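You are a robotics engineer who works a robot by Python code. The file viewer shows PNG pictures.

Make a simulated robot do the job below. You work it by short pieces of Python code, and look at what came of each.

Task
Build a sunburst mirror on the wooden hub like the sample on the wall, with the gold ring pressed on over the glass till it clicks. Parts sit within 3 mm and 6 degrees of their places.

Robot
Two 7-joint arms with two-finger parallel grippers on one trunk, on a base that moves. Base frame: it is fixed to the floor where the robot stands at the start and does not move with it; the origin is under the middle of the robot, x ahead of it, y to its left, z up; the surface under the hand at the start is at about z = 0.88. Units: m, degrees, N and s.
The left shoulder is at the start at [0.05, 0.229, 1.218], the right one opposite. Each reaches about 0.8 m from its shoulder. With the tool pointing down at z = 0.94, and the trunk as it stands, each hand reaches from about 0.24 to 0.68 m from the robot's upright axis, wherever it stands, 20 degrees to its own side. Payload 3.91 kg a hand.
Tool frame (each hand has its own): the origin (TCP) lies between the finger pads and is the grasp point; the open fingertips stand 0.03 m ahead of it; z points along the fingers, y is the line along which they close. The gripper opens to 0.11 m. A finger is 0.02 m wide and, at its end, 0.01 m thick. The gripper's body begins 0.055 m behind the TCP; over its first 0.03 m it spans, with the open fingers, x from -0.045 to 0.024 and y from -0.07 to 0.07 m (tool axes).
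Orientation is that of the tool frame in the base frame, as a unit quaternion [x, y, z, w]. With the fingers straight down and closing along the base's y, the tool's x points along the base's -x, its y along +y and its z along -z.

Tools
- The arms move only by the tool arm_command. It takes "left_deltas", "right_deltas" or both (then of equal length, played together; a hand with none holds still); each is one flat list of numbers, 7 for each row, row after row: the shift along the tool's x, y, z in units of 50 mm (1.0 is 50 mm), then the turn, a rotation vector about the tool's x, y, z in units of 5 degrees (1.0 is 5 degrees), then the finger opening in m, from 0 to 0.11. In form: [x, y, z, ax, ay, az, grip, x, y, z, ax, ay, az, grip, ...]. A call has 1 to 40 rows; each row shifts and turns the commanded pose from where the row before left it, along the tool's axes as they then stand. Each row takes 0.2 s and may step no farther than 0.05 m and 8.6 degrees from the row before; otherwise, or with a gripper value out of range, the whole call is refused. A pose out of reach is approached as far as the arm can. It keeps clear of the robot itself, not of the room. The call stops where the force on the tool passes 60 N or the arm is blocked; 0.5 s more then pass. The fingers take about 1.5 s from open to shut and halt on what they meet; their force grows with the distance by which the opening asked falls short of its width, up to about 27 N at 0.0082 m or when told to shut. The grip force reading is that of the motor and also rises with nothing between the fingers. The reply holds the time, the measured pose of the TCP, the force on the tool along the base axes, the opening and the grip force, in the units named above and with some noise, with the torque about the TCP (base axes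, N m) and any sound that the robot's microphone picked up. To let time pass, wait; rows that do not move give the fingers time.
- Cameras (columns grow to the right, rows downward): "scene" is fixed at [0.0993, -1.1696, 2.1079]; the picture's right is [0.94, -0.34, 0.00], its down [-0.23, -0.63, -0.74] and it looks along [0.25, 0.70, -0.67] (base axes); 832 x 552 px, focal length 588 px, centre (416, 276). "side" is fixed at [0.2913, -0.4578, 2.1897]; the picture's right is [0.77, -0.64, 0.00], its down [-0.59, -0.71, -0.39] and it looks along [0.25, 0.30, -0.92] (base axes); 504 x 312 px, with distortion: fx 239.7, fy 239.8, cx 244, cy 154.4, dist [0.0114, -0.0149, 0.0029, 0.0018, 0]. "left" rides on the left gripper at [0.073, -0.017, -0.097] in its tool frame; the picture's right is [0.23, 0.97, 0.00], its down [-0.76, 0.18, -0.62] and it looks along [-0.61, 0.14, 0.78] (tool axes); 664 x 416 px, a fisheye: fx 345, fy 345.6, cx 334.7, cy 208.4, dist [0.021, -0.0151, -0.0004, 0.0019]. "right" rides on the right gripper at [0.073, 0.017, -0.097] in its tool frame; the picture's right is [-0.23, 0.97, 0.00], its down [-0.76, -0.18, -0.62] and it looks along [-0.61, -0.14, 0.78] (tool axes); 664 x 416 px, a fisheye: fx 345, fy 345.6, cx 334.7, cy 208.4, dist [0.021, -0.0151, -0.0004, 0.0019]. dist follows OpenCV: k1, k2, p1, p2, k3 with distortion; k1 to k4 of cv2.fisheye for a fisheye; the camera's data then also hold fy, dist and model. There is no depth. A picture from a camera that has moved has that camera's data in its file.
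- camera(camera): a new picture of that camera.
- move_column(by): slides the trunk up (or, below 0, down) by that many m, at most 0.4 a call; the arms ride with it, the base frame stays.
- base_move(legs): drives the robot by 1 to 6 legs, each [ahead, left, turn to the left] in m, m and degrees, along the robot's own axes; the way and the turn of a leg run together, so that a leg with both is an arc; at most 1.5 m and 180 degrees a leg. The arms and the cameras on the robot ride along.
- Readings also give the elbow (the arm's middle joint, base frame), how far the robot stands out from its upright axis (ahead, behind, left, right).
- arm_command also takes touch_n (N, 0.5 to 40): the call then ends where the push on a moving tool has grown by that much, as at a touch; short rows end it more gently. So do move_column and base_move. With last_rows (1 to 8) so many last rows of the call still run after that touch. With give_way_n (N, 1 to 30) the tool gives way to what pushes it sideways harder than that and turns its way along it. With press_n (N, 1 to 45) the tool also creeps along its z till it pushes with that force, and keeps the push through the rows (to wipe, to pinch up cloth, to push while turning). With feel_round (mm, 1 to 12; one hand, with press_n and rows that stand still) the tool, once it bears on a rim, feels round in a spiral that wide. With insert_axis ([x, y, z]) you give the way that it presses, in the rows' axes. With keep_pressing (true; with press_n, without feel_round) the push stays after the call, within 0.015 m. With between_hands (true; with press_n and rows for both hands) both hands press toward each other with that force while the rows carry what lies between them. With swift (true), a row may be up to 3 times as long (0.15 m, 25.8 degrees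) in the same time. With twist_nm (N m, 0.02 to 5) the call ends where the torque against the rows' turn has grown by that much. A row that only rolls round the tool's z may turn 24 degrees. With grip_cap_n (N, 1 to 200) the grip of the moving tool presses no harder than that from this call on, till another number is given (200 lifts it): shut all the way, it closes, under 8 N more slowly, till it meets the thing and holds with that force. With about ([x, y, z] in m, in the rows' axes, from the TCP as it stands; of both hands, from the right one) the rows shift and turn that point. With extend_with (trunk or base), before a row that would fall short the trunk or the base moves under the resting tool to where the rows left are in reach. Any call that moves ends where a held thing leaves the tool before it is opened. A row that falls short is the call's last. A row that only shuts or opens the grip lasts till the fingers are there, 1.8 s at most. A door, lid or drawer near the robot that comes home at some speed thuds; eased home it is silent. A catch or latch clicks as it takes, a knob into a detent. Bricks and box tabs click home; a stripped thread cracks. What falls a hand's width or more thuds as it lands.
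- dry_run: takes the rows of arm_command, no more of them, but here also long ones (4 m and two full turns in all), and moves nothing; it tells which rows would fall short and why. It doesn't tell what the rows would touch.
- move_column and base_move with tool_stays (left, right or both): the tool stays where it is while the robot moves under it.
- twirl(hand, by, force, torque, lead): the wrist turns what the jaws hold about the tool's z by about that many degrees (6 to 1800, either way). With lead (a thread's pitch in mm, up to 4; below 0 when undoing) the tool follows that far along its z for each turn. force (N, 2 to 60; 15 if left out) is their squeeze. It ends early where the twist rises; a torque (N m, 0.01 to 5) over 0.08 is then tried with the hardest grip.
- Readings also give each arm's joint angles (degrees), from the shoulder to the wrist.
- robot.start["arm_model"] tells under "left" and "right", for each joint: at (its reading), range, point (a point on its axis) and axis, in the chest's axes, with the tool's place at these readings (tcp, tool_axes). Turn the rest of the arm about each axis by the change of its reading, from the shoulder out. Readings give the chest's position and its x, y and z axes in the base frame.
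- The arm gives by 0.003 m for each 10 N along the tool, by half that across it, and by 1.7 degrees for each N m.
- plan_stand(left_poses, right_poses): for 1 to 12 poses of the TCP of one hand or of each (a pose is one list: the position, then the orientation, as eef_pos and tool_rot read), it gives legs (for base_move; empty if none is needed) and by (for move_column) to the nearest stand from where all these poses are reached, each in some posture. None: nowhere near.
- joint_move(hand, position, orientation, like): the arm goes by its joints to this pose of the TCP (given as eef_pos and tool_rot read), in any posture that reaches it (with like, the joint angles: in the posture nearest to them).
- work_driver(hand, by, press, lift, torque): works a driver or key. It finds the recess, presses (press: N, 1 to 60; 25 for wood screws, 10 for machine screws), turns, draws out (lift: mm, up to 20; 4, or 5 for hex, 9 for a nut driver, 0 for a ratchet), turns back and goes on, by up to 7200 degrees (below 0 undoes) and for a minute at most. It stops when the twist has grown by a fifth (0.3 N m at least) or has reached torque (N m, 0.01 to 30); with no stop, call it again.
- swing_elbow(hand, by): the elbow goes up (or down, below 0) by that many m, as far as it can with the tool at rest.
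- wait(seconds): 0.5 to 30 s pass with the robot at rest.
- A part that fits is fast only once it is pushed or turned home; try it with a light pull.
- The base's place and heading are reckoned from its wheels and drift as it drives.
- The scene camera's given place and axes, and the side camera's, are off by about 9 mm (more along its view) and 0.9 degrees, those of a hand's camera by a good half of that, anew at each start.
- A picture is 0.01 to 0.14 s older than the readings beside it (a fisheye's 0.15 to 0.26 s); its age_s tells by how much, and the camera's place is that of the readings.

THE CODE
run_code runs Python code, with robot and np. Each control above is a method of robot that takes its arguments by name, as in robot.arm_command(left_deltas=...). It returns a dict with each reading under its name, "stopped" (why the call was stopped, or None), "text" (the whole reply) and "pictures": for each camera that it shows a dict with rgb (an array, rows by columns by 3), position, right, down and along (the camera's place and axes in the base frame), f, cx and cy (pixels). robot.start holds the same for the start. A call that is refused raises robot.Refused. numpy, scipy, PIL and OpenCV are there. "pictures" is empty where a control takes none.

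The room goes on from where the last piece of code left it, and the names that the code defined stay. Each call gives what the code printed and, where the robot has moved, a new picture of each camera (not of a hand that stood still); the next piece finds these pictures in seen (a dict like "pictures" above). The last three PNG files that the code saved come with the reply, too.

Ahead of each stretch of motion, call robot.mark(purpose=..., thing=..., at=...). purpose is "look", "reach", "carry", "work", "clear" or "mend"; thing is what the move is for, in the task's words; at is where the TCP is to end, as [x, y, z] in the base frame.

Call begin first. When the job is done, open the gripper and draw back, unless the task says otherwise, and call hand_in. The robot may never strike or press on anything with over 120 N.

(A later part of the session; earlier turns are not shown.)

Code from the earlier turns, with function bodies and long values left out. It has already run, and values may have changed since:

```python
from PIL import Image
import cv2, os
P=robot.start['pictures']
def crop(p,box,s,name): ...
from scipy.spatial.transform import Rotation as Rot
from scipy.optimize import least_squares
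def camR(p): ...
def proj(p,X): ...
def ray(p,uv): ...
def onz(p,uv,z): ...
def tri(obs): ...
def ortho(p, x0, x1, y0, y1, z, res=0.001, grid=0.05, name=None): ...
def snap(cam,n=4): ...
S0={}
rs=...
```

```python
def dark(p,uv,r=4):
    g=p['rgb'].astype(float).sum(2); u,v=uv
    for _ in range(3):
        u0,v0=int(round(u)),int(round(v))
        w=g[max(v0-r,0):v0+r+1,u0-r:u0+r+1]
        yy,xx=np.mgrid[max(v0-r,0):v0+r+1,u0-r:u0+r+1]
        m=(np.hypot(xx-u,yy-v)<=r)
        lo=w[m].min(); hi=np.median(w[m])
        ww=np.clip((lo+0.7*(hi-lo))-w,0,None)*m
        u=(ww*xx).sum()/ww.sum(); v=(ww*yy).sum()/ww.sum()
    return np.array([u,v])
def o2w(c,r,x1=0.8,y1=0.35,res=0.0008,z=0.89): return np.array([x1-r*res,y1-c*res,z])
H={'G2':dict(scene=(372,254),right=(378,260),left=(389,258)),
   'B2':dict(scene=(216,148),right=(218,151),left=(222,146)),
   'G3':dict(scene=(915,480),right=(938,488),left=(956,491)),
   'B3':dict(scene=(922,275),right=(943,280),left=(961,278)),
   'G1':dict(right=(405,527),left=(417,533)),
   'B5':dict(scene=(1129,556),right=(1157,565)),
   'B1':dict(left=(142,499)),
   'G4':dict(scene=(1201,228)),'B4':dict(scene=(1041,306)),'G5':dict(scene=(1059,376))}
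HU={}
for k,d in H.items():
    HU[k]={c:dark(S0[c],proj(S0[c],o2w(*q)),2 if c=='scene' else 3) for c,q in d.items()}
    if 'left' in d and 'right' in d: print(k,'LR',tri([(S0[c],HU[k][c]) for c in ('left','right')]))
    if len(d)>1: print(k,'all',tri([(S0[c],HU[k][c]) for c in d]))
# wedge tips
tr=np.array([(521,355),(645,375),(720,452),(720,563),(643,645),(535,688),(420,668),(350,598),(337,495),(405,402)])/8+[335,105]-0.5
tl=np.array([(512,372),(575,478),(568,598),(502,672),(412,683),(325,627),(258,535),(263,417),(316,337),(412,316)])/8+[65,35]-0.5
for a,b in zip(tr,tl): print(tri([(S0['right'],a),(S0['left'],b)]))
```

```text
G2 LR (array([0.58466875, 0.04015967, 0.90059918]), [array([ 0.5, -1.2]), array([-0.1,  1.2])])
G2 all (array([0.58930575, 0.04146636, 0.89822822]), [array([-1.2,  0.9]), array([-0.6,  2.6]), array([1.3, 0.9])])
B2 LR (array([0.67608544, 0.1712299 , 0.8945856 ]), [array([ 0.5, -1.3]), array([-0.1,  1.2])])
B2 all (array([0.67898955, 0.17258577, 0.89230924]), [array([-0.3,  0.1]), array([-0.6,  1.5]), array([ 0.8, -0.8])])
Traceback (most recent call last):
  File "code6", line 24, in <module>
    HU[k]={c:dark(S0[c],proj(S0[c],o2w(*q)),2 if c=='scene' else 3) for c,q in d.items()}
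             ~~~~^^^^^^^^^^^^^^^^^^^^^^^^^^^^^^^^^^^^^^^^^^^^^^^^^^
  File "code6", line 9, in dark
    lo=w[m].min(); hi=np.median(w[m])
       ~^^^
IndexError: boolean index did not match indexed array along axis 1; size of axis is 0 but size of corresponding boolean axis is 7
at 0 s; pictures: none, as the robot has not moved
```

```python
del H['G3']['left']; del H['G1']['left']
for k,d in H.items():
    HU[k]={c:dark(S0[c],proj(S0[c],o2w(*q)),2 if c=='scene' else 3) for c,q in d.items()}
    if 'left' in d and 'right' in d: print(k,'LR',tri([(S0[c],HU[k][c]) for c in ('left','right')]))
    if len(d)>1: print(k,'all',tri([(S0[c],HU[k][c]) for c in d]))
np.set_printoptions(precision=4,suppress=True,linewidth=160)
tr=np.array([(521,355),(645,375),(720,452),(720,563),(643,645),(535,688),(420,668),(350,598),(337,495),(405,402)])/8+[335,105]-0.5
tl=np.array([(412,316),(512,372),(575,478),(568,598),(502,672),(412,683),(325,627),(258,535),(263,417),(316,337)])/8+[65,35]-0.5
W=[]
for a,b in zip(tr,tl):
    t=tri([(S0['right'],a),(S0['left'],b)]); print(t); W.append(t[0])
W=np.array(W); c=W.mean(0); print(c,np.linalg.norm((W-c)[:,:2],axis=1),np.degrees(np.arctan2(*(W-c)[:,[1,0]].T)))
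```

```text
G2 LR (array([0.58466875, 0.04015967, 0.90059918]), [array([ 0.5, -1.2]), array([-0.1,  1.2])])
G2 all (array([0.58930575, 0.04146636, 0.89822822]), [array([-1.2,  0.9]), array([-0.6,  2.6]), array([1.3, 0.9])])
B2 LR (array([0.67608544, 0.1712299 , 0.8945856 ]), [array([ 0.5, -1.3]), array([-0.1,  1.2])])
B2 all (array([0.67898955, 0.17258577, 0.89230924]), [array([-0.3,  0.1]), array([-0.6,  1.5]), array([ 0.8, -0.8])])
G3 all (array([ 0.40784021, -0.39296417,  0.90511767]), [array([-1.4,  0.8]), array([1.1, 3.1])])
B3 LR (array([ 0.56528255, -0.39698454,  0.90582286]), [array([ 0.5, -1.1]), array([-0.1,  1.2])])
B3 all (array([ 0.56907329, -0.39851786,  0.90472395]), [array([-1.6,  1.2]), array([0.1, 2.8]), array([0.8, 0.7])])
B5 all (array([ 0.34885156, -0.56103904,  0.90565177]), [array([-1.4,  0.6]), array([0.8, 2.2])])
(array([ 0.479 , -0.1809,  0.9069]), [array([-0.1,  0.4]), array([ 0.2, -0.3])])
(array([ 0.4866, -0.1631,  0.9064]), [array([-0.1,  0.5]), array([ 0.3, -0.4])])
(array([ 0.503 , -0.1529,  0.9053]), [array([-0.1,  0.6]), array([ 0.3, -0.6])])
(array([ 0.5229, -0.1546,  0.906 ]), [array([-0.1,  0.7]), array([ 0.4, -0.7])])
(array([ 0.5371, -0.1681,  0.9052]), [array([-0.1,  1.2]), array([ 0.5, -1.2])])
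(array([ 0.5414, -0.1861,  0.9052]), [array([-0.1,  1.1]), array([ 0.5, -1. ])])
(array([ 0.5341, -0.2036,  0.9042]), [array([-0.1,  1. ]), array([ 0.5, -0.9])])
(array([ 0.5164, -0.2125,  0.9082]), [array([-0.1,  1.5]), array([ 0.6, -1.3])])
(array([ 0.4978, -0.2113,  0.9063]), [array([-0.1,  0.7]), array([ 0.3, -0.6])])
(array([ 0.4832, -0.1989,  0.9076]), [array([-0.1,  0.6]), array([ 0.3, -0.5])])
[ 0.5102 -0.1832  0.9061] [0.0312 0.031  0.0312 0.0313 0.0309 0.0314 0.0314 0.03   0.0307 0.0312] [ 175.8478  139.5394  103.1992   66.0109   29.3119   -5.2336  -40.4065  -77.9408 -113.7641 -149.7177]
at 0 s; pictures: none, as the robot has not moved
```

```python
sc=lambda u,v:np.array([u/7+500-.5,v/7+60-.5]); sd=lambda u,v:np.array([u/8+240-.5,v/8+10-.5])
prs=[(sc(424,130),sd(385,275)),(sc(210,250),sd(172,275)),(sc(208,735),sd(205,558)),(sc(405,995),sd(400,768)),(sc(570,645),sd(538,642))]
T=[]
for a,b in prs:
    t=tri([(S0['scene'],a),(S0['side'],b)]); print(t); T.append(t[0])
T=np.array(T); c=T.mean(0); print(c,np.linalg.norm(T-c,axis=1))
u,s,vt=np.linalg.svd(T-c); n=vt[2]*np.sign(vt[2][0]); print(n)
e1=np.cross(n,[0,0,1]); e1/=np.linalg.norm(e1); e2=np.cross(n,e1)
a=np.arange(-0.25,0.25,0.001); G=c+a[None,:,None]*e1+a[:,None,None]*e2
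ims=[]
for k in ('scene','side'):
    uv=proj(S0[k],G).astype(np.float32); ims.append(cv2.remap(S0[k]['rgb'],uv[...,0],uv[...,1],cv2.INTER_CUBIC))
Image.fromarray(np.hstack(ims)).save('a.png')
def Rpsi(psi): return Rot.from_euler('z',psi,degrees=True)*Rot.from_quat([0,1,0,0])
def pose(x,y,z,psi): return [x,y,z]+list(Rpsi(psi).as_quat())
hc=np.array([0.51,-0.183])
def sp(a,r,z=0.93): return pose(hc[0]+r*np.cos(np.radians(a)),hc[1]+r*np.sin(np.radians(a)),z,a)
L=[pose(0.45,0.012,0.915,-4),pose(0.66,0.042,0.915,2),pose(0.385,0.185,0.915,-104),pose(0.64,0.14,0.915,-142)]+[sp(a,0.117) for a in (49,85,121,157)]
R=[pose(0.48,-0.40,0.915,-6),pose(0.615,-0.41,0.915,-12),pose(0.612,-0.555,0.915,89),pose(0.555,-0.545,0.915,-85),pose(0.485,-0.58,0.915,-99),pose(0.39,-0.59,0.915,-35)]+[sp(a,0.117) for a in (13,-23,-59,-95,-131,-167)]
r=robot.plan_stand(left_poses=L,right_poses=R); print(r['text'])
crop(S0['scene'],(180,330,440,552),4,'b.png')
```

```text
(array([0.9029, 0.0201, 1.4971]), [array([ 0.2, -0.2]), array([-0.1,  0.1])])
(array([0.9174, 0.1789, 1.3788]), [array([-0.8,  0.2]), array([ 0.5, -0.2])])
(array([0.917 , 0.1267, 1.1873]), [array([-0.6,  0.1]), array([ 0.4, -0.1])])
(array([ 0.8961, -0.075 ,  1.1942]), [array([ 0. , -0.1]), array([0. , 0.1])])
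(array([ 0.891 , -0.1358,  1.3807]), [array([ 0. , -0.1]), array([-0. ,  0.1])])
[0.9049 0.023  1.3276] [0.1695 0.1646 0.1749 0.1658 0.168 ]
[ 0.996  -0.0893  0.0104]
legs: None
by: None
at 0 s; pictures: scene, side, a.png, b.png
```

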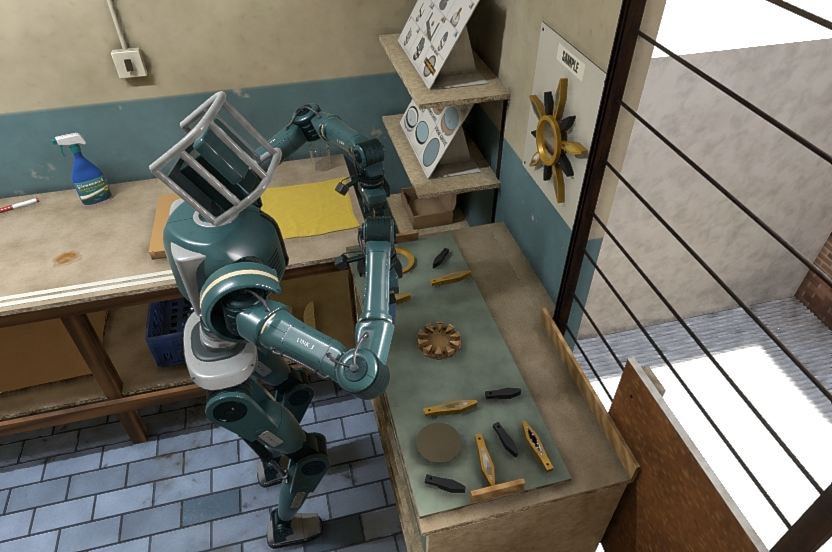

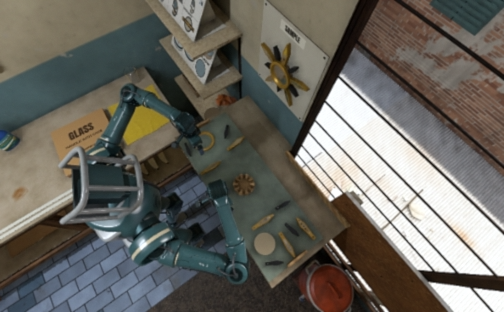

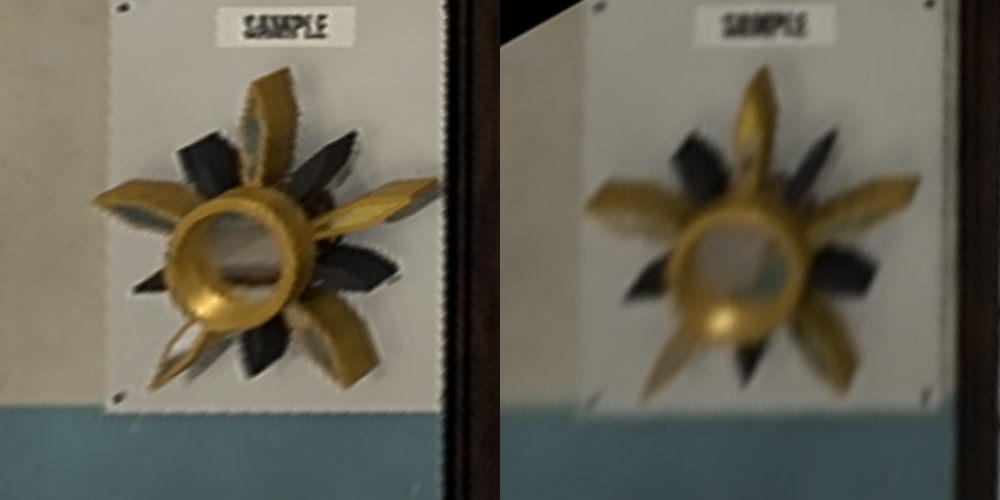

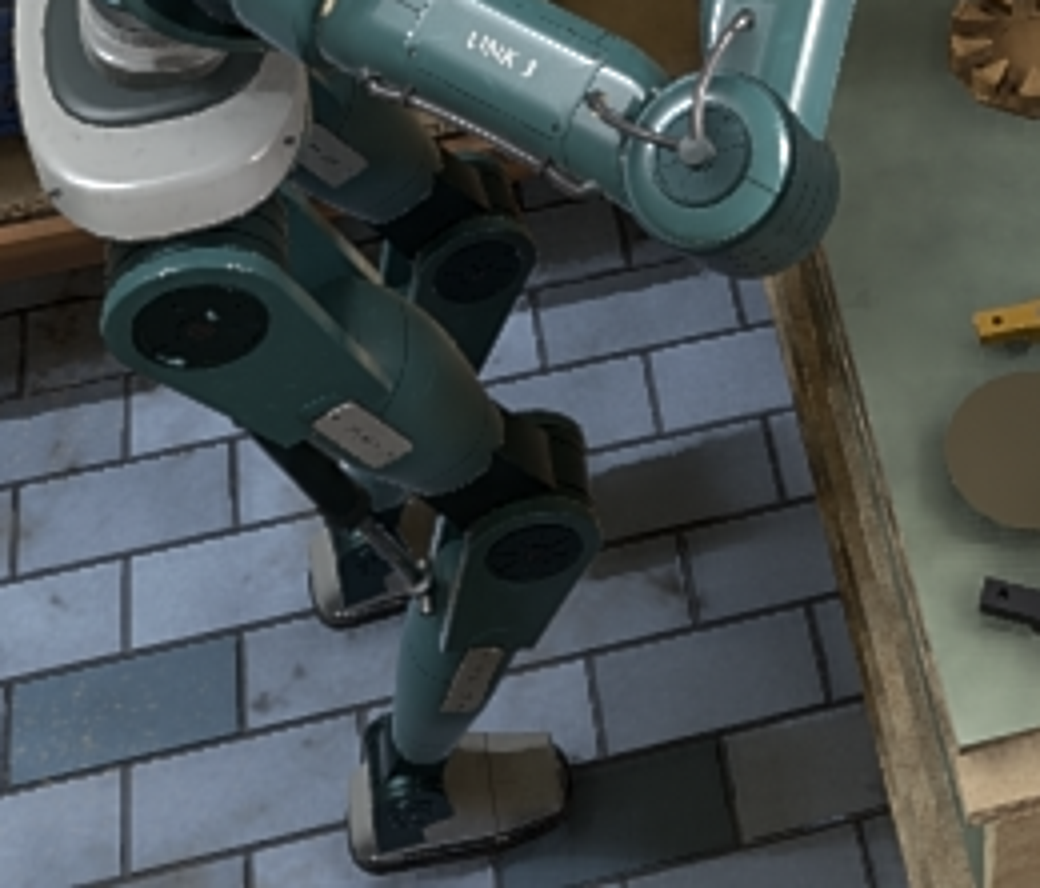

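```python
def onplane(p,uv,ax,val):
    d=ray(p,uv)[0]; t=(val-p['position'][ax])/d[ax]; return p['position']+t*d
for y in (-0.12,-0.16,-0.2): print('knee',onplane(S0['scene'],(329.5,462.5),1,y))
print('toe',onz(S0['scene'],(180+570/4,330+790/4),0.02),'heel',onz(S0['scene'],(180+365/4,330+865/4),0.0))
AM=robot.start['arm_model']
def fk(hand,q,full=False):
    m=AM[hand]; Rm=np.eye(3); t=np.zeros(3); pts=[]
    for i in range(7):
        a=np.array(m['axis'][i]); a/=np.linalg.norm(a); p=np.array(m['point'][i])
        pts.append(Rm@p+t)
        Ri=Rot.from_rotvec(a*np.radians(q[i]-m['at'][i])).as_matrix()
        t=Rm@(p-Ri@p)+t; Rm=Rm@Ri
    X=Rm@np.array(m['tcp'])+t; Rt=Rm@np.array(m['tool_axes']).T
    return (X,Rt,np.array(pts)) if full else (X,Rt)
def ik(hand,X,Rt,q0,chest):
    m=AM[hand]; lo,hi=np.array(m['range']).T; q0=np.clip(q0,lo+.6,hi-.6)
    def f(q):
        x,r=fk(hand,q); return np.r_[(x+chest-X)*1000,np.degrees(Rot.from_matrix(r@Rt.T).as_rotvec())*3,(q-q0)*0.01]
    s=least_squares(f,q0,bounds=(lo+.5,hi-.5),max_nfev=60); return s.x,np.linalg.norm(s.fun[:6])
for h in ('left','right'):
    p=np.array(AM[h]['point']); print(np.linalg.norm(p[3]-p[1]),np.linalg.norm(p[5]-p[3]))
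for nm,kw in (('L',dict(left_poses=L)),('R',dict(right_poses=R)),('Lp',dict(left_poses=L[:4])),('Rp',dict(right_poses=R[:6])),('picks',dict(left_poses=L[:4],right_poses=R[:6])),('slots',dict(left_poses=L[4:],right_poses=R[6:]))):
    print(nm,robot.plan_stand(**kw)['text'].replace('\n',' '))
for i,p in enumerate(L): print('L',i,robot.plan_stand(left_poses=[p])['text'].replace('\n',' '))
for i,p in enumerate(R): print('R',i,robot.plan_stand(right_poses=[p])['text'].replace('\n',' '))
```

```text
knee [ 0.1751 -0.12    0.3569]
knee [ 0.1722 -0.16    0.4236]
knee [ 0.1693 -0.2     0.4903]
toe [ 0.1054 -0.1608  0.02  ] heel [-0.0806 -0.1555  0.    ]
0.3106023341831159 0.3006093311924964
0.31069439969204465 0.3006815424997018
L legs: [[0.0, -0.075, 0.0], [0.0, 0.0, -30.0]] by: -0.1
R legs: [[0.0, -0.15, 0.0], [0.0, 0.0, 30.0]] by: -0.1
Lp legs: [[0.0, 0.0, -30.0]] by: -0.1
Rp legs: [[0.0, -0.225, 0.0], [0.0, 0.0, 30.0]] by: 0.0
picks legs: None by: None
slots legs: None by: None
L 0 legs: [] by: 0.0
L 1 legs: [[0.0, 0.0, -60.0]] by: 0.0
L 2 legs: [] by: 0.0
L 3 legs: [[0.0, 0.0, -30.0]] by: -0.1
L 4 legs: [[0.0, -0.075, 0.0], [0.0, 0.0, -30.0]] by: 0.0
L 5 legs: [[0.0, -0.075, 0.0], [0.0, 0.0, -15.0]] by: 0.0
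L 6 legs: [[0.0, -0.075, 0.0]] by: 0.0
L 7 legs: [[0.0, -0.075, 0.0]] by: 0.0
R 0 legs: [] by: 0.0
R 1 legs: [[0.0, -0.075, 0.0], [0.0, 0.0, 30.0]] by: -0.1
R 2 legs: [[0.0, -0.225, 0.0], [0.0, 0.0, 30.0]] by: 0.0
R 3 legs: [[0.0, -0.15, 0.0], [0.0, 0.0, 15.0]] by: -0.1
R 4 legs: [[0.0, -0.15, 0.0]] by: 0.0
R 5 legs: [[0.0, -0.075, 0.0]] by: 0.0
R 6 legs: [[0.0, 0.0, 30.0]] by: 0.0
R 7 legs: [[0.0, 0.0, 30.0]] by: 0.0
R 8 legs: [[0.0, 0.0, 15.0]] by: 0.0
R 9 legs: [] by: 0.0
R 10 legs: [] by: 0.0
R 11 legs: [] by: 0.0
at 0 s; pictures: scene, side
```

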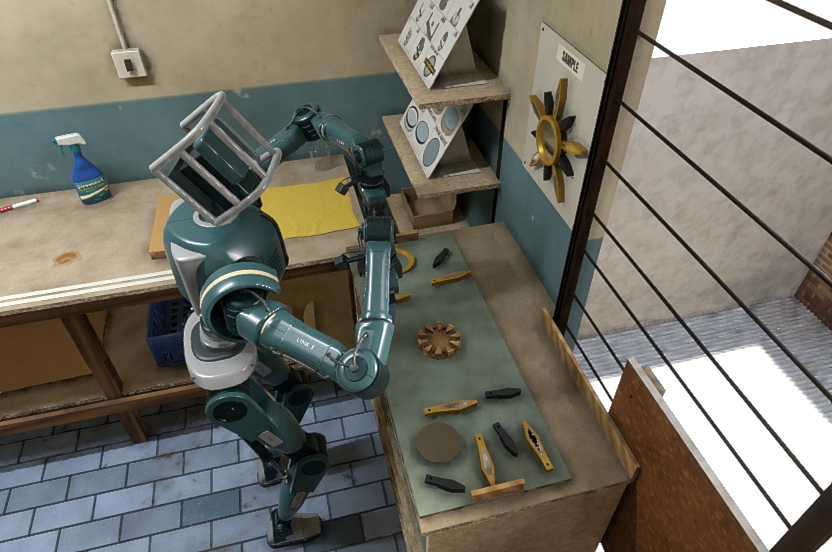

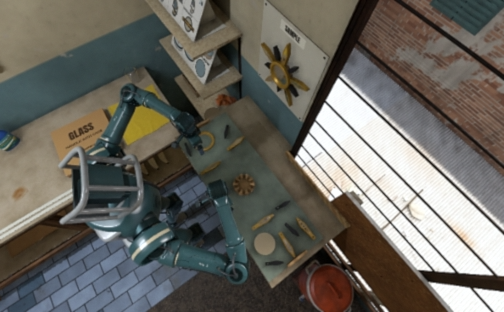

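```python
print('cage',tri([(S0['scene'],(150,170)),(S0['side'],(60,222))]),tri([(S0['scene'],(150,170)),(S0['side'],(59,166))]))
print('back',onplane(S0['scene'],(163,235),1,0.0),onplane(S0['scene'],(163,235),1,0.1),'hip',onplane(S0['scene'],(185,372),1,-0.08))
for uv in [(421,531),(373,400)]: print('edge',onz(S0['scene'],uv,0.88))
print('floor line',onz(S0['scene'],(406,550),0.0),onz(S0['scene'],(373,405),0.0))
for dx in (0.0,0.03,0.06,0.1):
    print(dx,robot.plan_stand(left_poses=[pose(0.60+dx,0.229,0.93,90)],right_poses=[pose(0.60+dx,-0.229,0.93,-90)])['text'].replace('\n',' '))
crop(S0['side'],(40,100,300,312),4,'a.png')
crop(S0['scene'],(330,380,650,552),3.5,'b.png')
```

```text
cage (array([-0.0575, -0.0558,  1.4844]), [array([-0.8, -0.3]), array([ 0.6, -0.1])]) (array([-0.0889,  0.2762,  1.2888]), [array([6.7, 1.8]), array([-4.9,  1.2])])
back [-0.0844  0.      1.2866] [-0.1001  0.1     1.2164] hip [-0.1366 -0.08    0.9146]
edge [ 0.296  -0.6537  0.88  ]
edge [ 0.2965 -0.3011  0.88  ]
floor line [ 0.364  -0.3293  0.    ] [0.4304 0.2965 0.    ]
0.0 legs: [] by: -0.1
0.03 legs: [] by: -0.1
0.06 legs: None by: None
0.1 legs: None by: None
at 0 s; pictures: scene, side, a.png, b.png
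```

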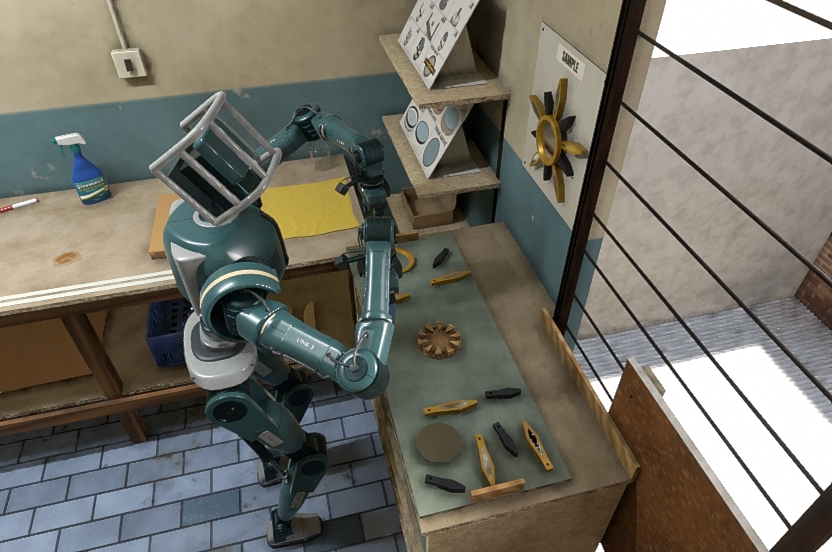

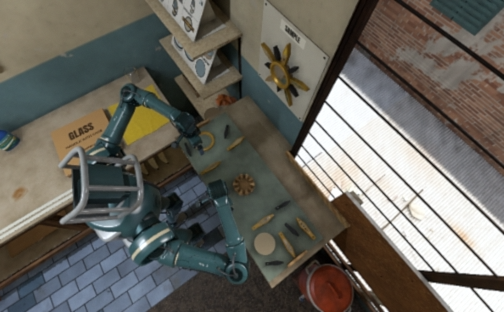

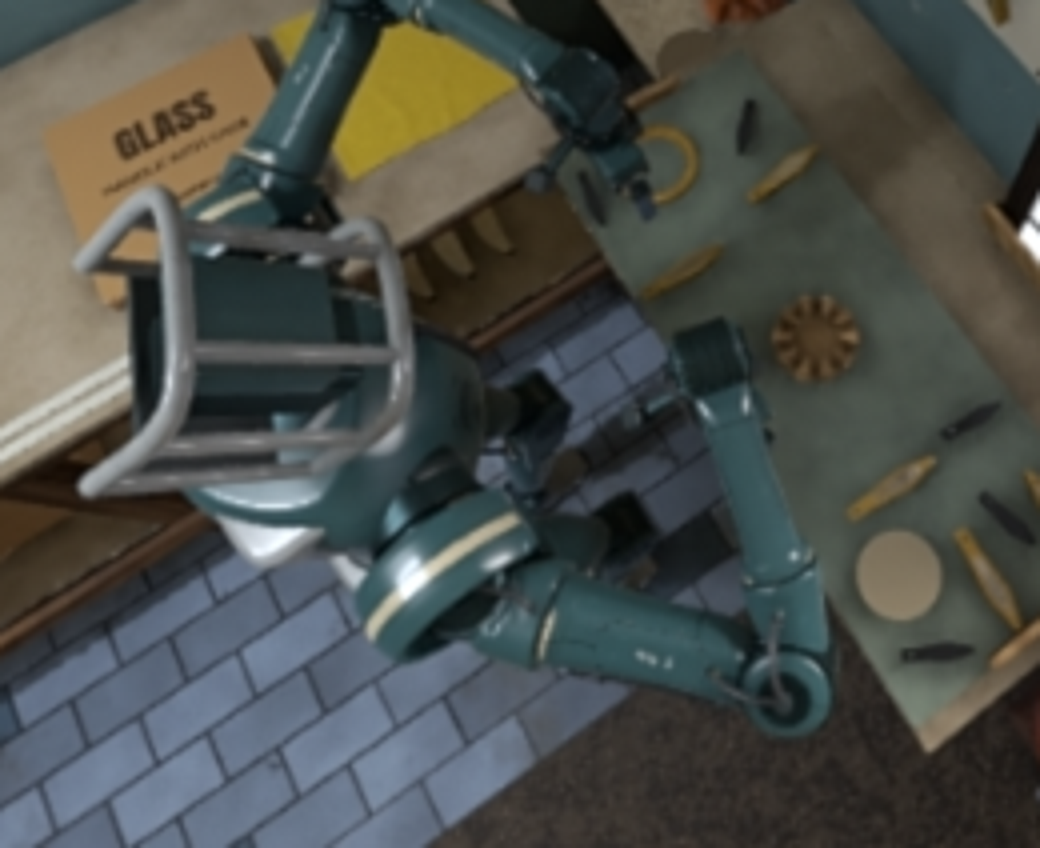

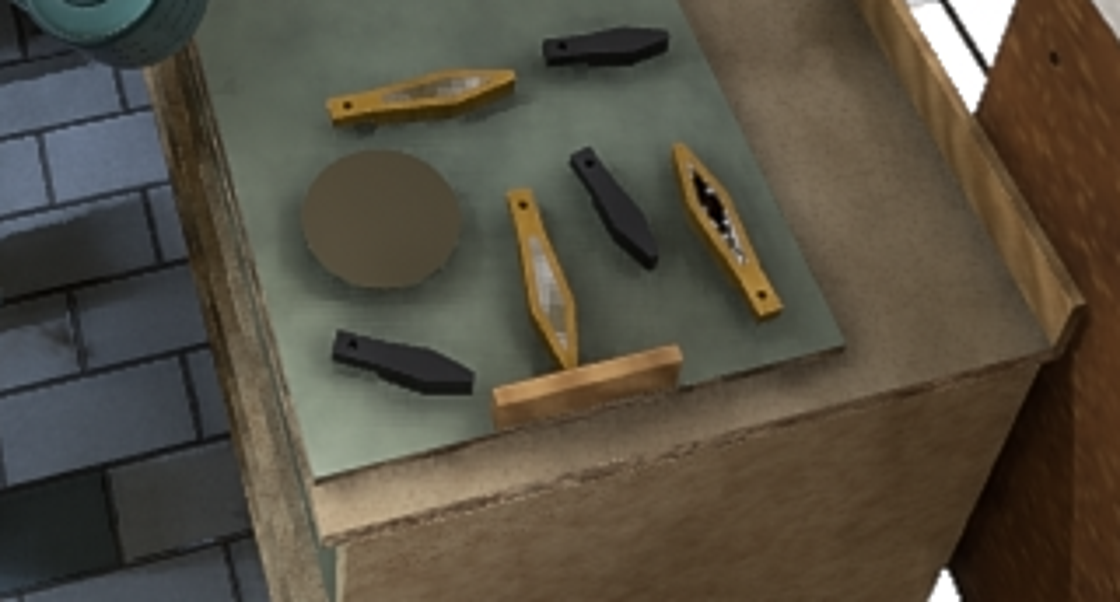

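```python
ST=dict(robot.start)
def upd(r):
    for k,v in r.items():
        if k!='pictures': ST[k]=v
    return r
def cur(h): return np.array(ST[h+'_eef_pos'],float),Rot.from_quat(ST[h+'_tool_rot'])
def yaw(Rt):
    x=-Rt.as_matrix()[:,0]; return np.degrees(np.arctan2(x[1],x[0]))
IM=[]
def look(h,tag,n=3):
    p,_=snap(h,n); p['hand']=h; p['tag']=tag; p['tcp'],p['rot']=cur(h); p['stand']=STAND; p['q']=np.array(ST[h+'_joint angles']); p['w']=ST[h+'_gripper_width']
    IM.append(p); return p
STAND=0
for h in ('left','right'):
    p=S0[h]; p['hand']=h; p['tag']='start'; p['tcp'],p['rot']=cur(h); p['stand']=0; p['w']=0.11; IM.append(p)
robot.mark(purpose='reach',thing='gold ray at the far left',at=[0.405,-0.215,1.17])
r=upd(robot.base_move(legs=[[0.014,-0.135,-20]])); print(r['text'])
STAND=1
```

```text
time_s: 2.2
left_eef_pos: [0.4024, -0.2113, 1.1697]
left_tool_rot: [0.174, 0.985, 0.001, 0.0]
left_wrist_force: [0.0, -0.2, 0.2]
left_torque: [-0.02, 0.02, -0.01]
left_gripper_width: 0.1099
left_finger_force: 0.0
left_joint angles: [110.8, 27.0, -89.2, 100.9, -69.8, 96.4, -104.8]
left_elbow: [0.4098, 0.0843, 1.32]
right_eef_pos: [0.2398, -0.4717, 1.1589]
right_tool_rot: [0.175, 0.985, -0.001, -0.001]
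right_wrist_force: [0.1, 0.2, 0.1]
right_torque: [-0.01, 0.01, -0.02]
right_gripper_width: 0.11
right_finger_force: 0.1
right_joint angles: [86.4, 55.8, -58.0, 123.2, -74.9, 115.2, -109.8]
right_elbow: [0.0521, -0.6657, 1.218]
trunk travel left (down, up): [-0.438, 0.065]
robot x, y, heading: [-0.0082, -0.1336, -20.0]
stands out: [0.456, 0.295, 0.407, 0.545]
chest position: [-0.0088, -0.1365, 1.2189]
chest axes: [[0.9392, -0.3432, -0.0001], [0.3432, 0.9392, 0.0003], [0.0, -0.0004, 1.0]]
at 2 s; pictures: scene, right, left, side
```

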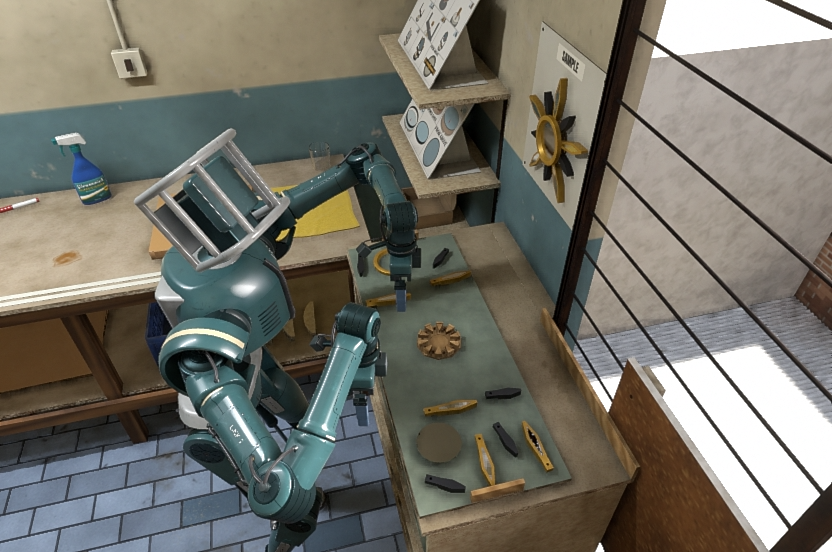

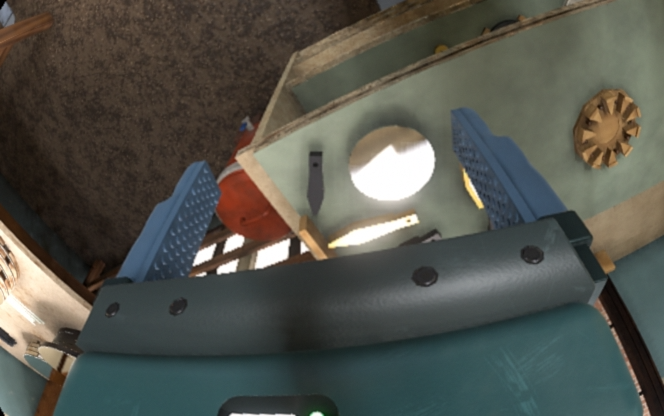

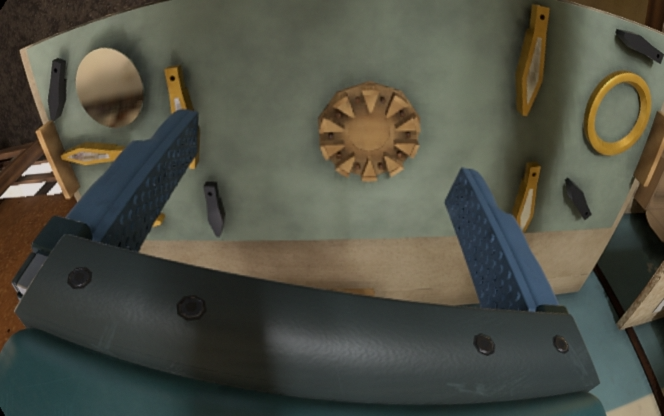

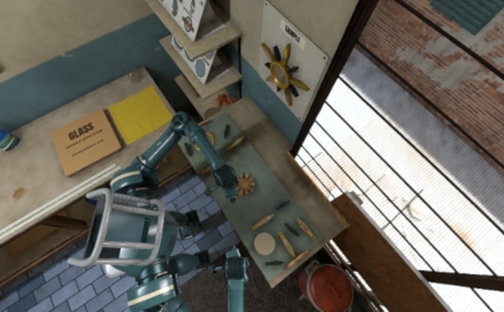

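```python
look('left','s1'); look('right','s1')
from scipy.ndimage import gaussian_filter1d
PSI={'left':-20.0,'right':-20.0}
def cpsi(h):
    y=yaw(cur(h)[1]); PSI[h]=PSI[h]+((y-PSI[h]+180)%360-180); return PSI[h]
def mkrows(h,wps,grip,g0=None,vmax=0.04,wmax=8.0,rnd=0.35,nmin=2,tilt=None,gspan=(0,1)):
    """wps: (x,y,z,psi) list; flowing path with rounded corners, eased at both ends"""
    p0,R0=cur(h); ps0=cpsi(h)
    W=np.array([[*p0,ps0]]+[list(w) for w in wps],float)
    d=np.diff(W,axis=0); c=np.maximum(np.maximum(np.linalg.norm(d[:,:3],axis=1)/vmax,np.abs(d[:,3])/wmax),1e-6)
    s=np.r_[0,np.cumsum(c)]; M=1200; ss=np.linspace(0,s[-1],M)
    D=np.stack([np.interp(ss,s,W[:,k]) for k in range(4)],1)
    if len(wps)>1:
        sg=min(rnd/s[-1]*M,M/8); pad=int(4*sg)+1
        E=np.vstack([2*D[0]-D[pad:0:-1],D,2*D[-1]-D[-2:-pad-2:-1]])
        D=gaussian_filter1d(E,sg,axis=0)[pad:pad+M]
    n=nmin
    while True:
        v=np.minimum(1,np.minimum(np.arange(n)+0.8,n-1-np.arange(n)+0.7)/2.0)
        if v.sum()>=s[-1]: break
        n+=1
    u=np.cumsum(v)/v.sum()
    Q=np.stack([np.interp(u*s[-1],ss,D[:,k]) for k in range(4)],1); Q[-1]=W[-1]
    e0=(Rpsi(ps0).inv()*R0).as_rotvec(); e1=np.zeros(3) if tilt is None else np.radians(tilt)
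    rows=[]; pp,Rp=p0,R0
    for q,uu in zip(Q,u):
        Rn=Rpsi(q[3])*Rot.from_rotvec(e0*(1-uu)+e1*uu)
        f=np.clip((uu-gspan[0])/(gspan[1]-gspan[0]),0,1)
        g=grip if g0 is None else g0+(grip-g0)*f
        rows.append([*(Rp.inv().apply(q[:3]-pp)/0.05),*(np.degrees((Rp.inv()*Rn).as_rotvec())/5),g]); pp,Rp=q[:3],Rn
    return np.array(rows)
def fl(rows): return [float(x) for x in np.asarray(rows).ravel()]
def rep(h,r):
    p,Rt=cur(h); z=Rt.as_matrix()[:,2]
    print(h,'t',r.get('time_s'),'pos',p,'psi %.2f'%cpsi(h),'tiltxy',np.round(np.degrees(z[:2]),2),'F',r[h+'_wrist_force'],'T',r[h+'_torque'],'w',r[h+'_gripper_width'],'ff',r[h+'_finger_force'],'q',r[h+'_joint angles'],'chest',r['chest position'],'STOP' if r['stopped'] else '',r['stopped'] or '')
    ex={k:v for k,v in r.items() if k not in robot.start}
    if ex: print('   extra',ex)
def run(h,rows,**kw):
    r=upd(robot.arm_command(**{h+'_deltas':fl(rows)},**kw)); rep(h,r); return r
def dry(h,rows):
    r=robot.dry_run(**{h+'_deltas':fl(rows)}); print('dry',len(rows),r['text']); return r
rows=mkrows('left',[(0.49,-0.16,1.02,-14),(0.64,0.042,0.985,2),(0.64,0.042,0.915,2)],0.11); dry('left',rows)
rows=mkrows('left',[(0.64,0.042,0.985,2),(0.58,-0.10,0.98,49),(0.58,-0.10,0.915,49)],0.11); dry('left',rows)
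ortho(IM[-2],0.25,0.8,-0.7,0.35,0.90,0.0008,name='a.png');
```

```text
dry 15 every row is in reach
dry 19 every row is in reach
at 2 s; pictures: scene, side, a.png
```

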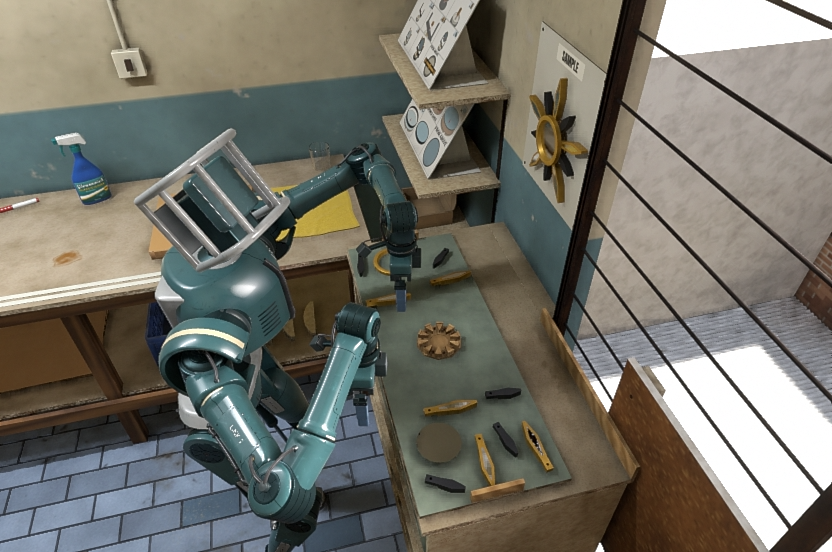

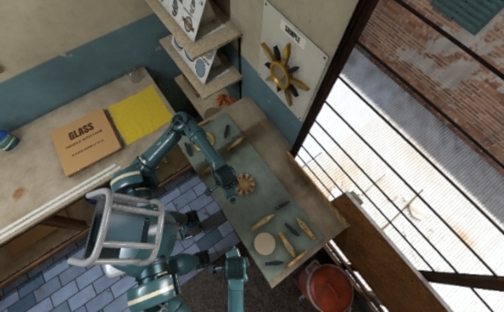

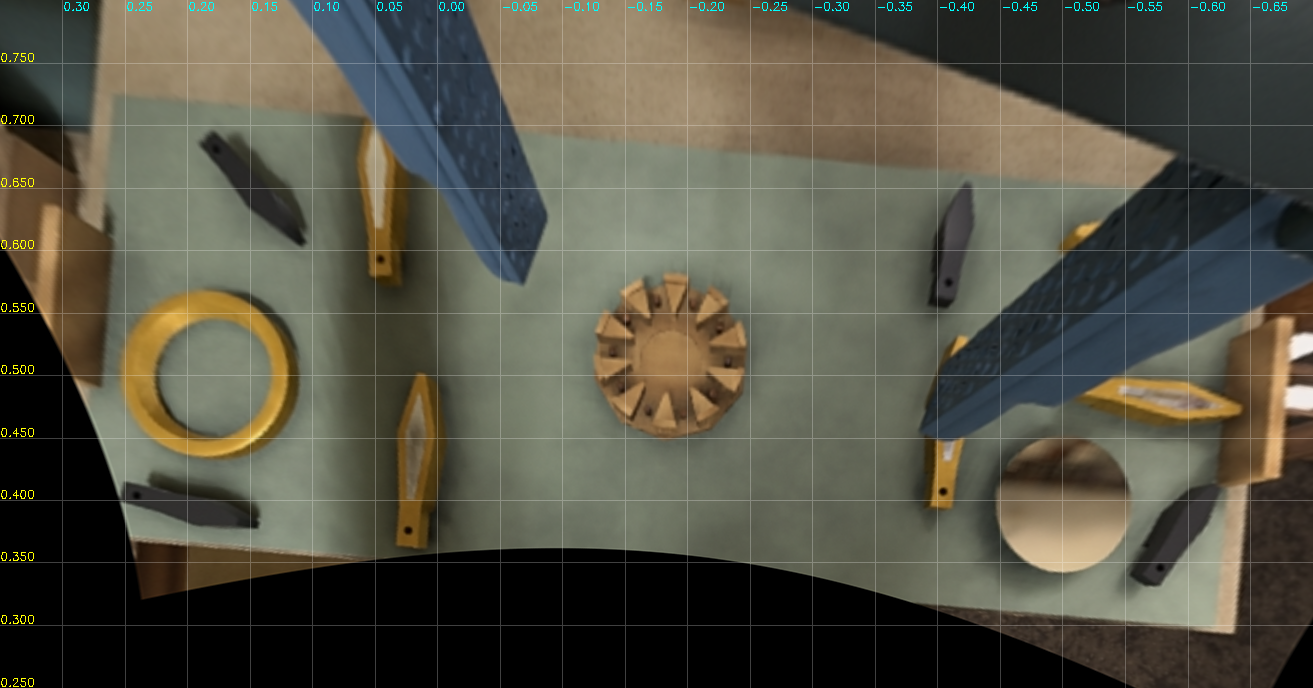

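```python
robot.mark(purpose='reach',thing='gold ray at the far left',at=[0.64,0.042,0.92])
run('left',mkrows('left',[(0.49,-0.155,1.02,-14)],0.11))
pa=look('left','hub1')
run('left',mkrows('left',[(0.632,0.042,0.985,2)],0.055,g0=0.11))
pb=look('left','G2h')
crop(pa,(180,20,440,260),4,'a.png'); crop(pb,(200,0,520,300),3,'b.png')
```

```text
left t 4.0 pos [ 0.4883 -0.1562  1.02  ] psi -13.89 tiltxy [ 0.1  -0.13] F [0.3, 0.0, 0.6] T [-0.01, 0.02, 0.03] w 0.1099 ff 0.0 q [96.4, 37.2, -99.9, 98.0, -85.8, 83.3, -113.7] chest [-0.0089, -0.1365, 1.2189]  
   extra {"left joints allow a turn about the tool's z of": [50.0, -300.0]}
left t 6.1 pos [0.6339 0.0413 0.9849] psi 1.72 tiltxy [-0.35  0.11] F [-0.6, 0.6, -0.1] T [-0.02, -0.01, 0.01] w 0.0543 ff 0.0 q [92.0, 52.4, -101.6, 71.3, -85.5, 81.2, -139.7] chest [-0.0088, -0.1365, 1.2185]  
   extra {"left joints allow a turn about the tool's z of": [30.0, -310.0]}
at 6 s; pictures: scene, left, side, a.png, b.png
```

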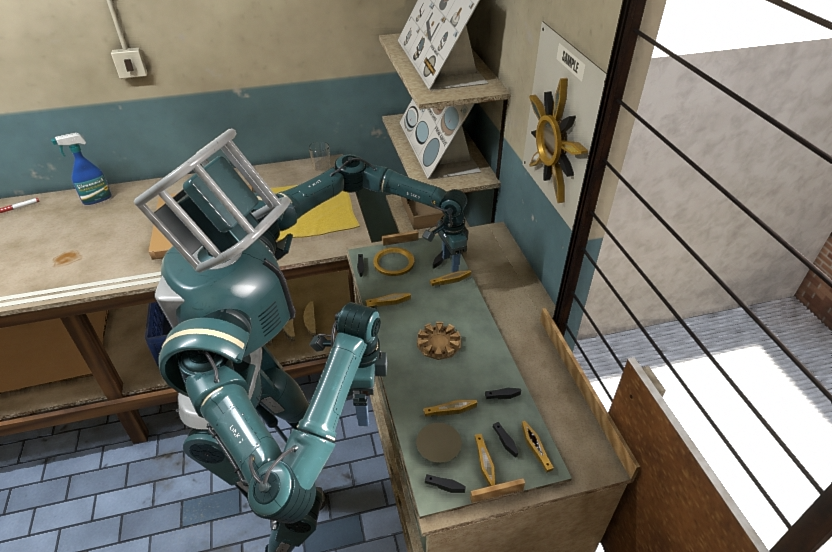

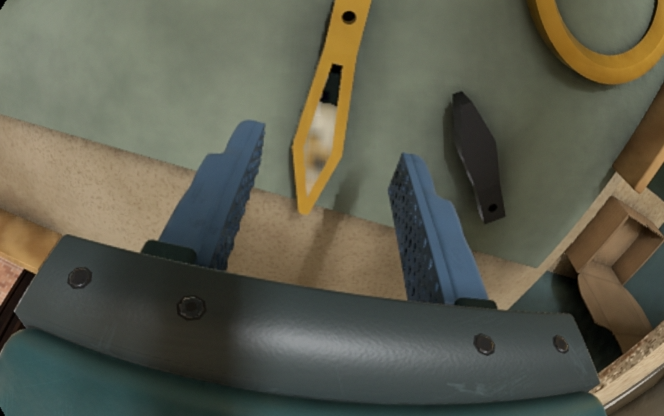

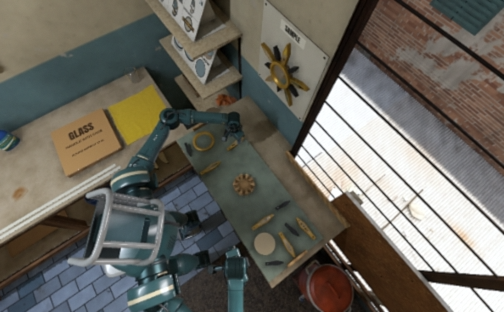

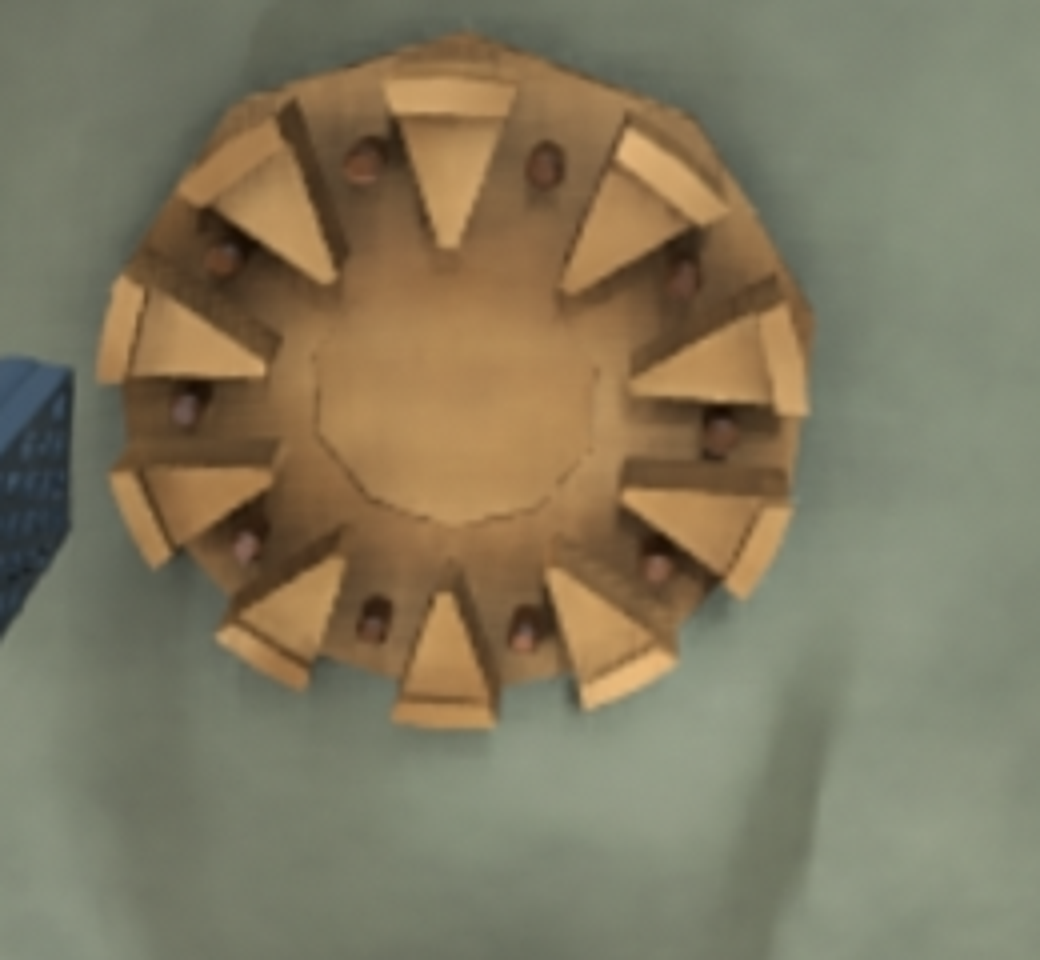

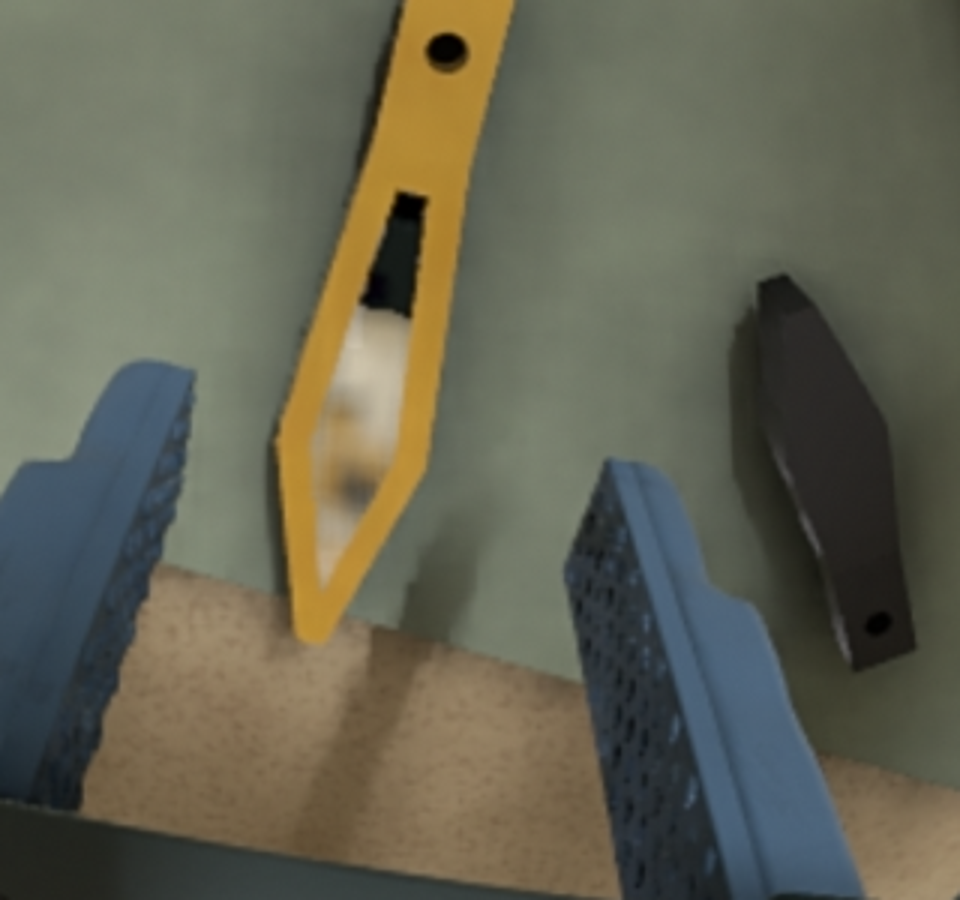

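```python
# nominal mounts from all readings so far
for p in IM:
    Rm=p['rot'].as_matrix(); print(p['hand'],p['tag'],Rm.T@(p['position']-p['tcp']),(camR(p)@Rm).ravel(), np.ptp(p['all'],axis=0))
print(seen['left']['position'],pb['position'])
ortho(pa,0.44,0.585,-0.26,-0.11,0.905,0.00015,0.01,name='a.png')
ortho(pb,0.56,0.73,0.0,0.2,0.90,0.00018,0.01,name='b.png')
im=np.hstack([np.array(Image.fromarray(p['rgb']).crop(b).resize((480,480),Image.BICUBIC)) for p,b in ((pa,(150,95,210,155)),(pa,(430,155,490,215)))])
im2=np.hstack([np.array(Image.fromarray(p['rgb']).crop(b).resize((480,480),Image.BICUBIC)) for p,b in ((pb,(220,110,280,170)),(pb,(375,140,435,200)))])
Image.fromarray(np.vstack([im,im2])).save('c.png')
```

```text
left start [ 0.0727 -0.0169 -0.0982] [ 0.2267  0.974  -0.0009 -0.7615  0.1767 -0.6237 -0.6073  0.142   0.7817] [0. 0. 0.]
right start [ 0.0715  0.0187 -0.0979] [-0.2273  0.9738  0.0036 -0.7638 -0.176  -0.621  -0.6041 -0.1439  0.7838] [0. 0. 0.]
left s1 [ 0.0712 -0.0184 -0.0997] [ 0.2275  0.9738  0.0034 -0.7617  0.18   -0.6224 -0.6067  0.1389  0.7827] [0. 0. 0.]
right s1 [ 0.0725  0.0192 -0.0974] [-0.2265  0.974  -0.0032 -0.7605 -0.1789 -0.6242 -0.6085 -0.1389  0.7813] [0. 0. 0.]
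left hub1 [ 0.0717 -0.017  -0.0985] [ 0.2269  0.9739 -0.001  -0.7631  0.1772 -0.6216 -0.6052  0.1418  0.7834] [0. 0. 0.]
left G2h [ 0.073  -0.0166 -0.0982] [ 0.228   0.9737  0.0001 -0.7601  0.1781 -0.6248 -0.6084  0.1423  0.7808] [0. 0. 0.]
[0.562  0.0223 1.0835] [0.562  0.0223 1.0835]
at 6 s; pictures: a.png, b.png, c.png
```

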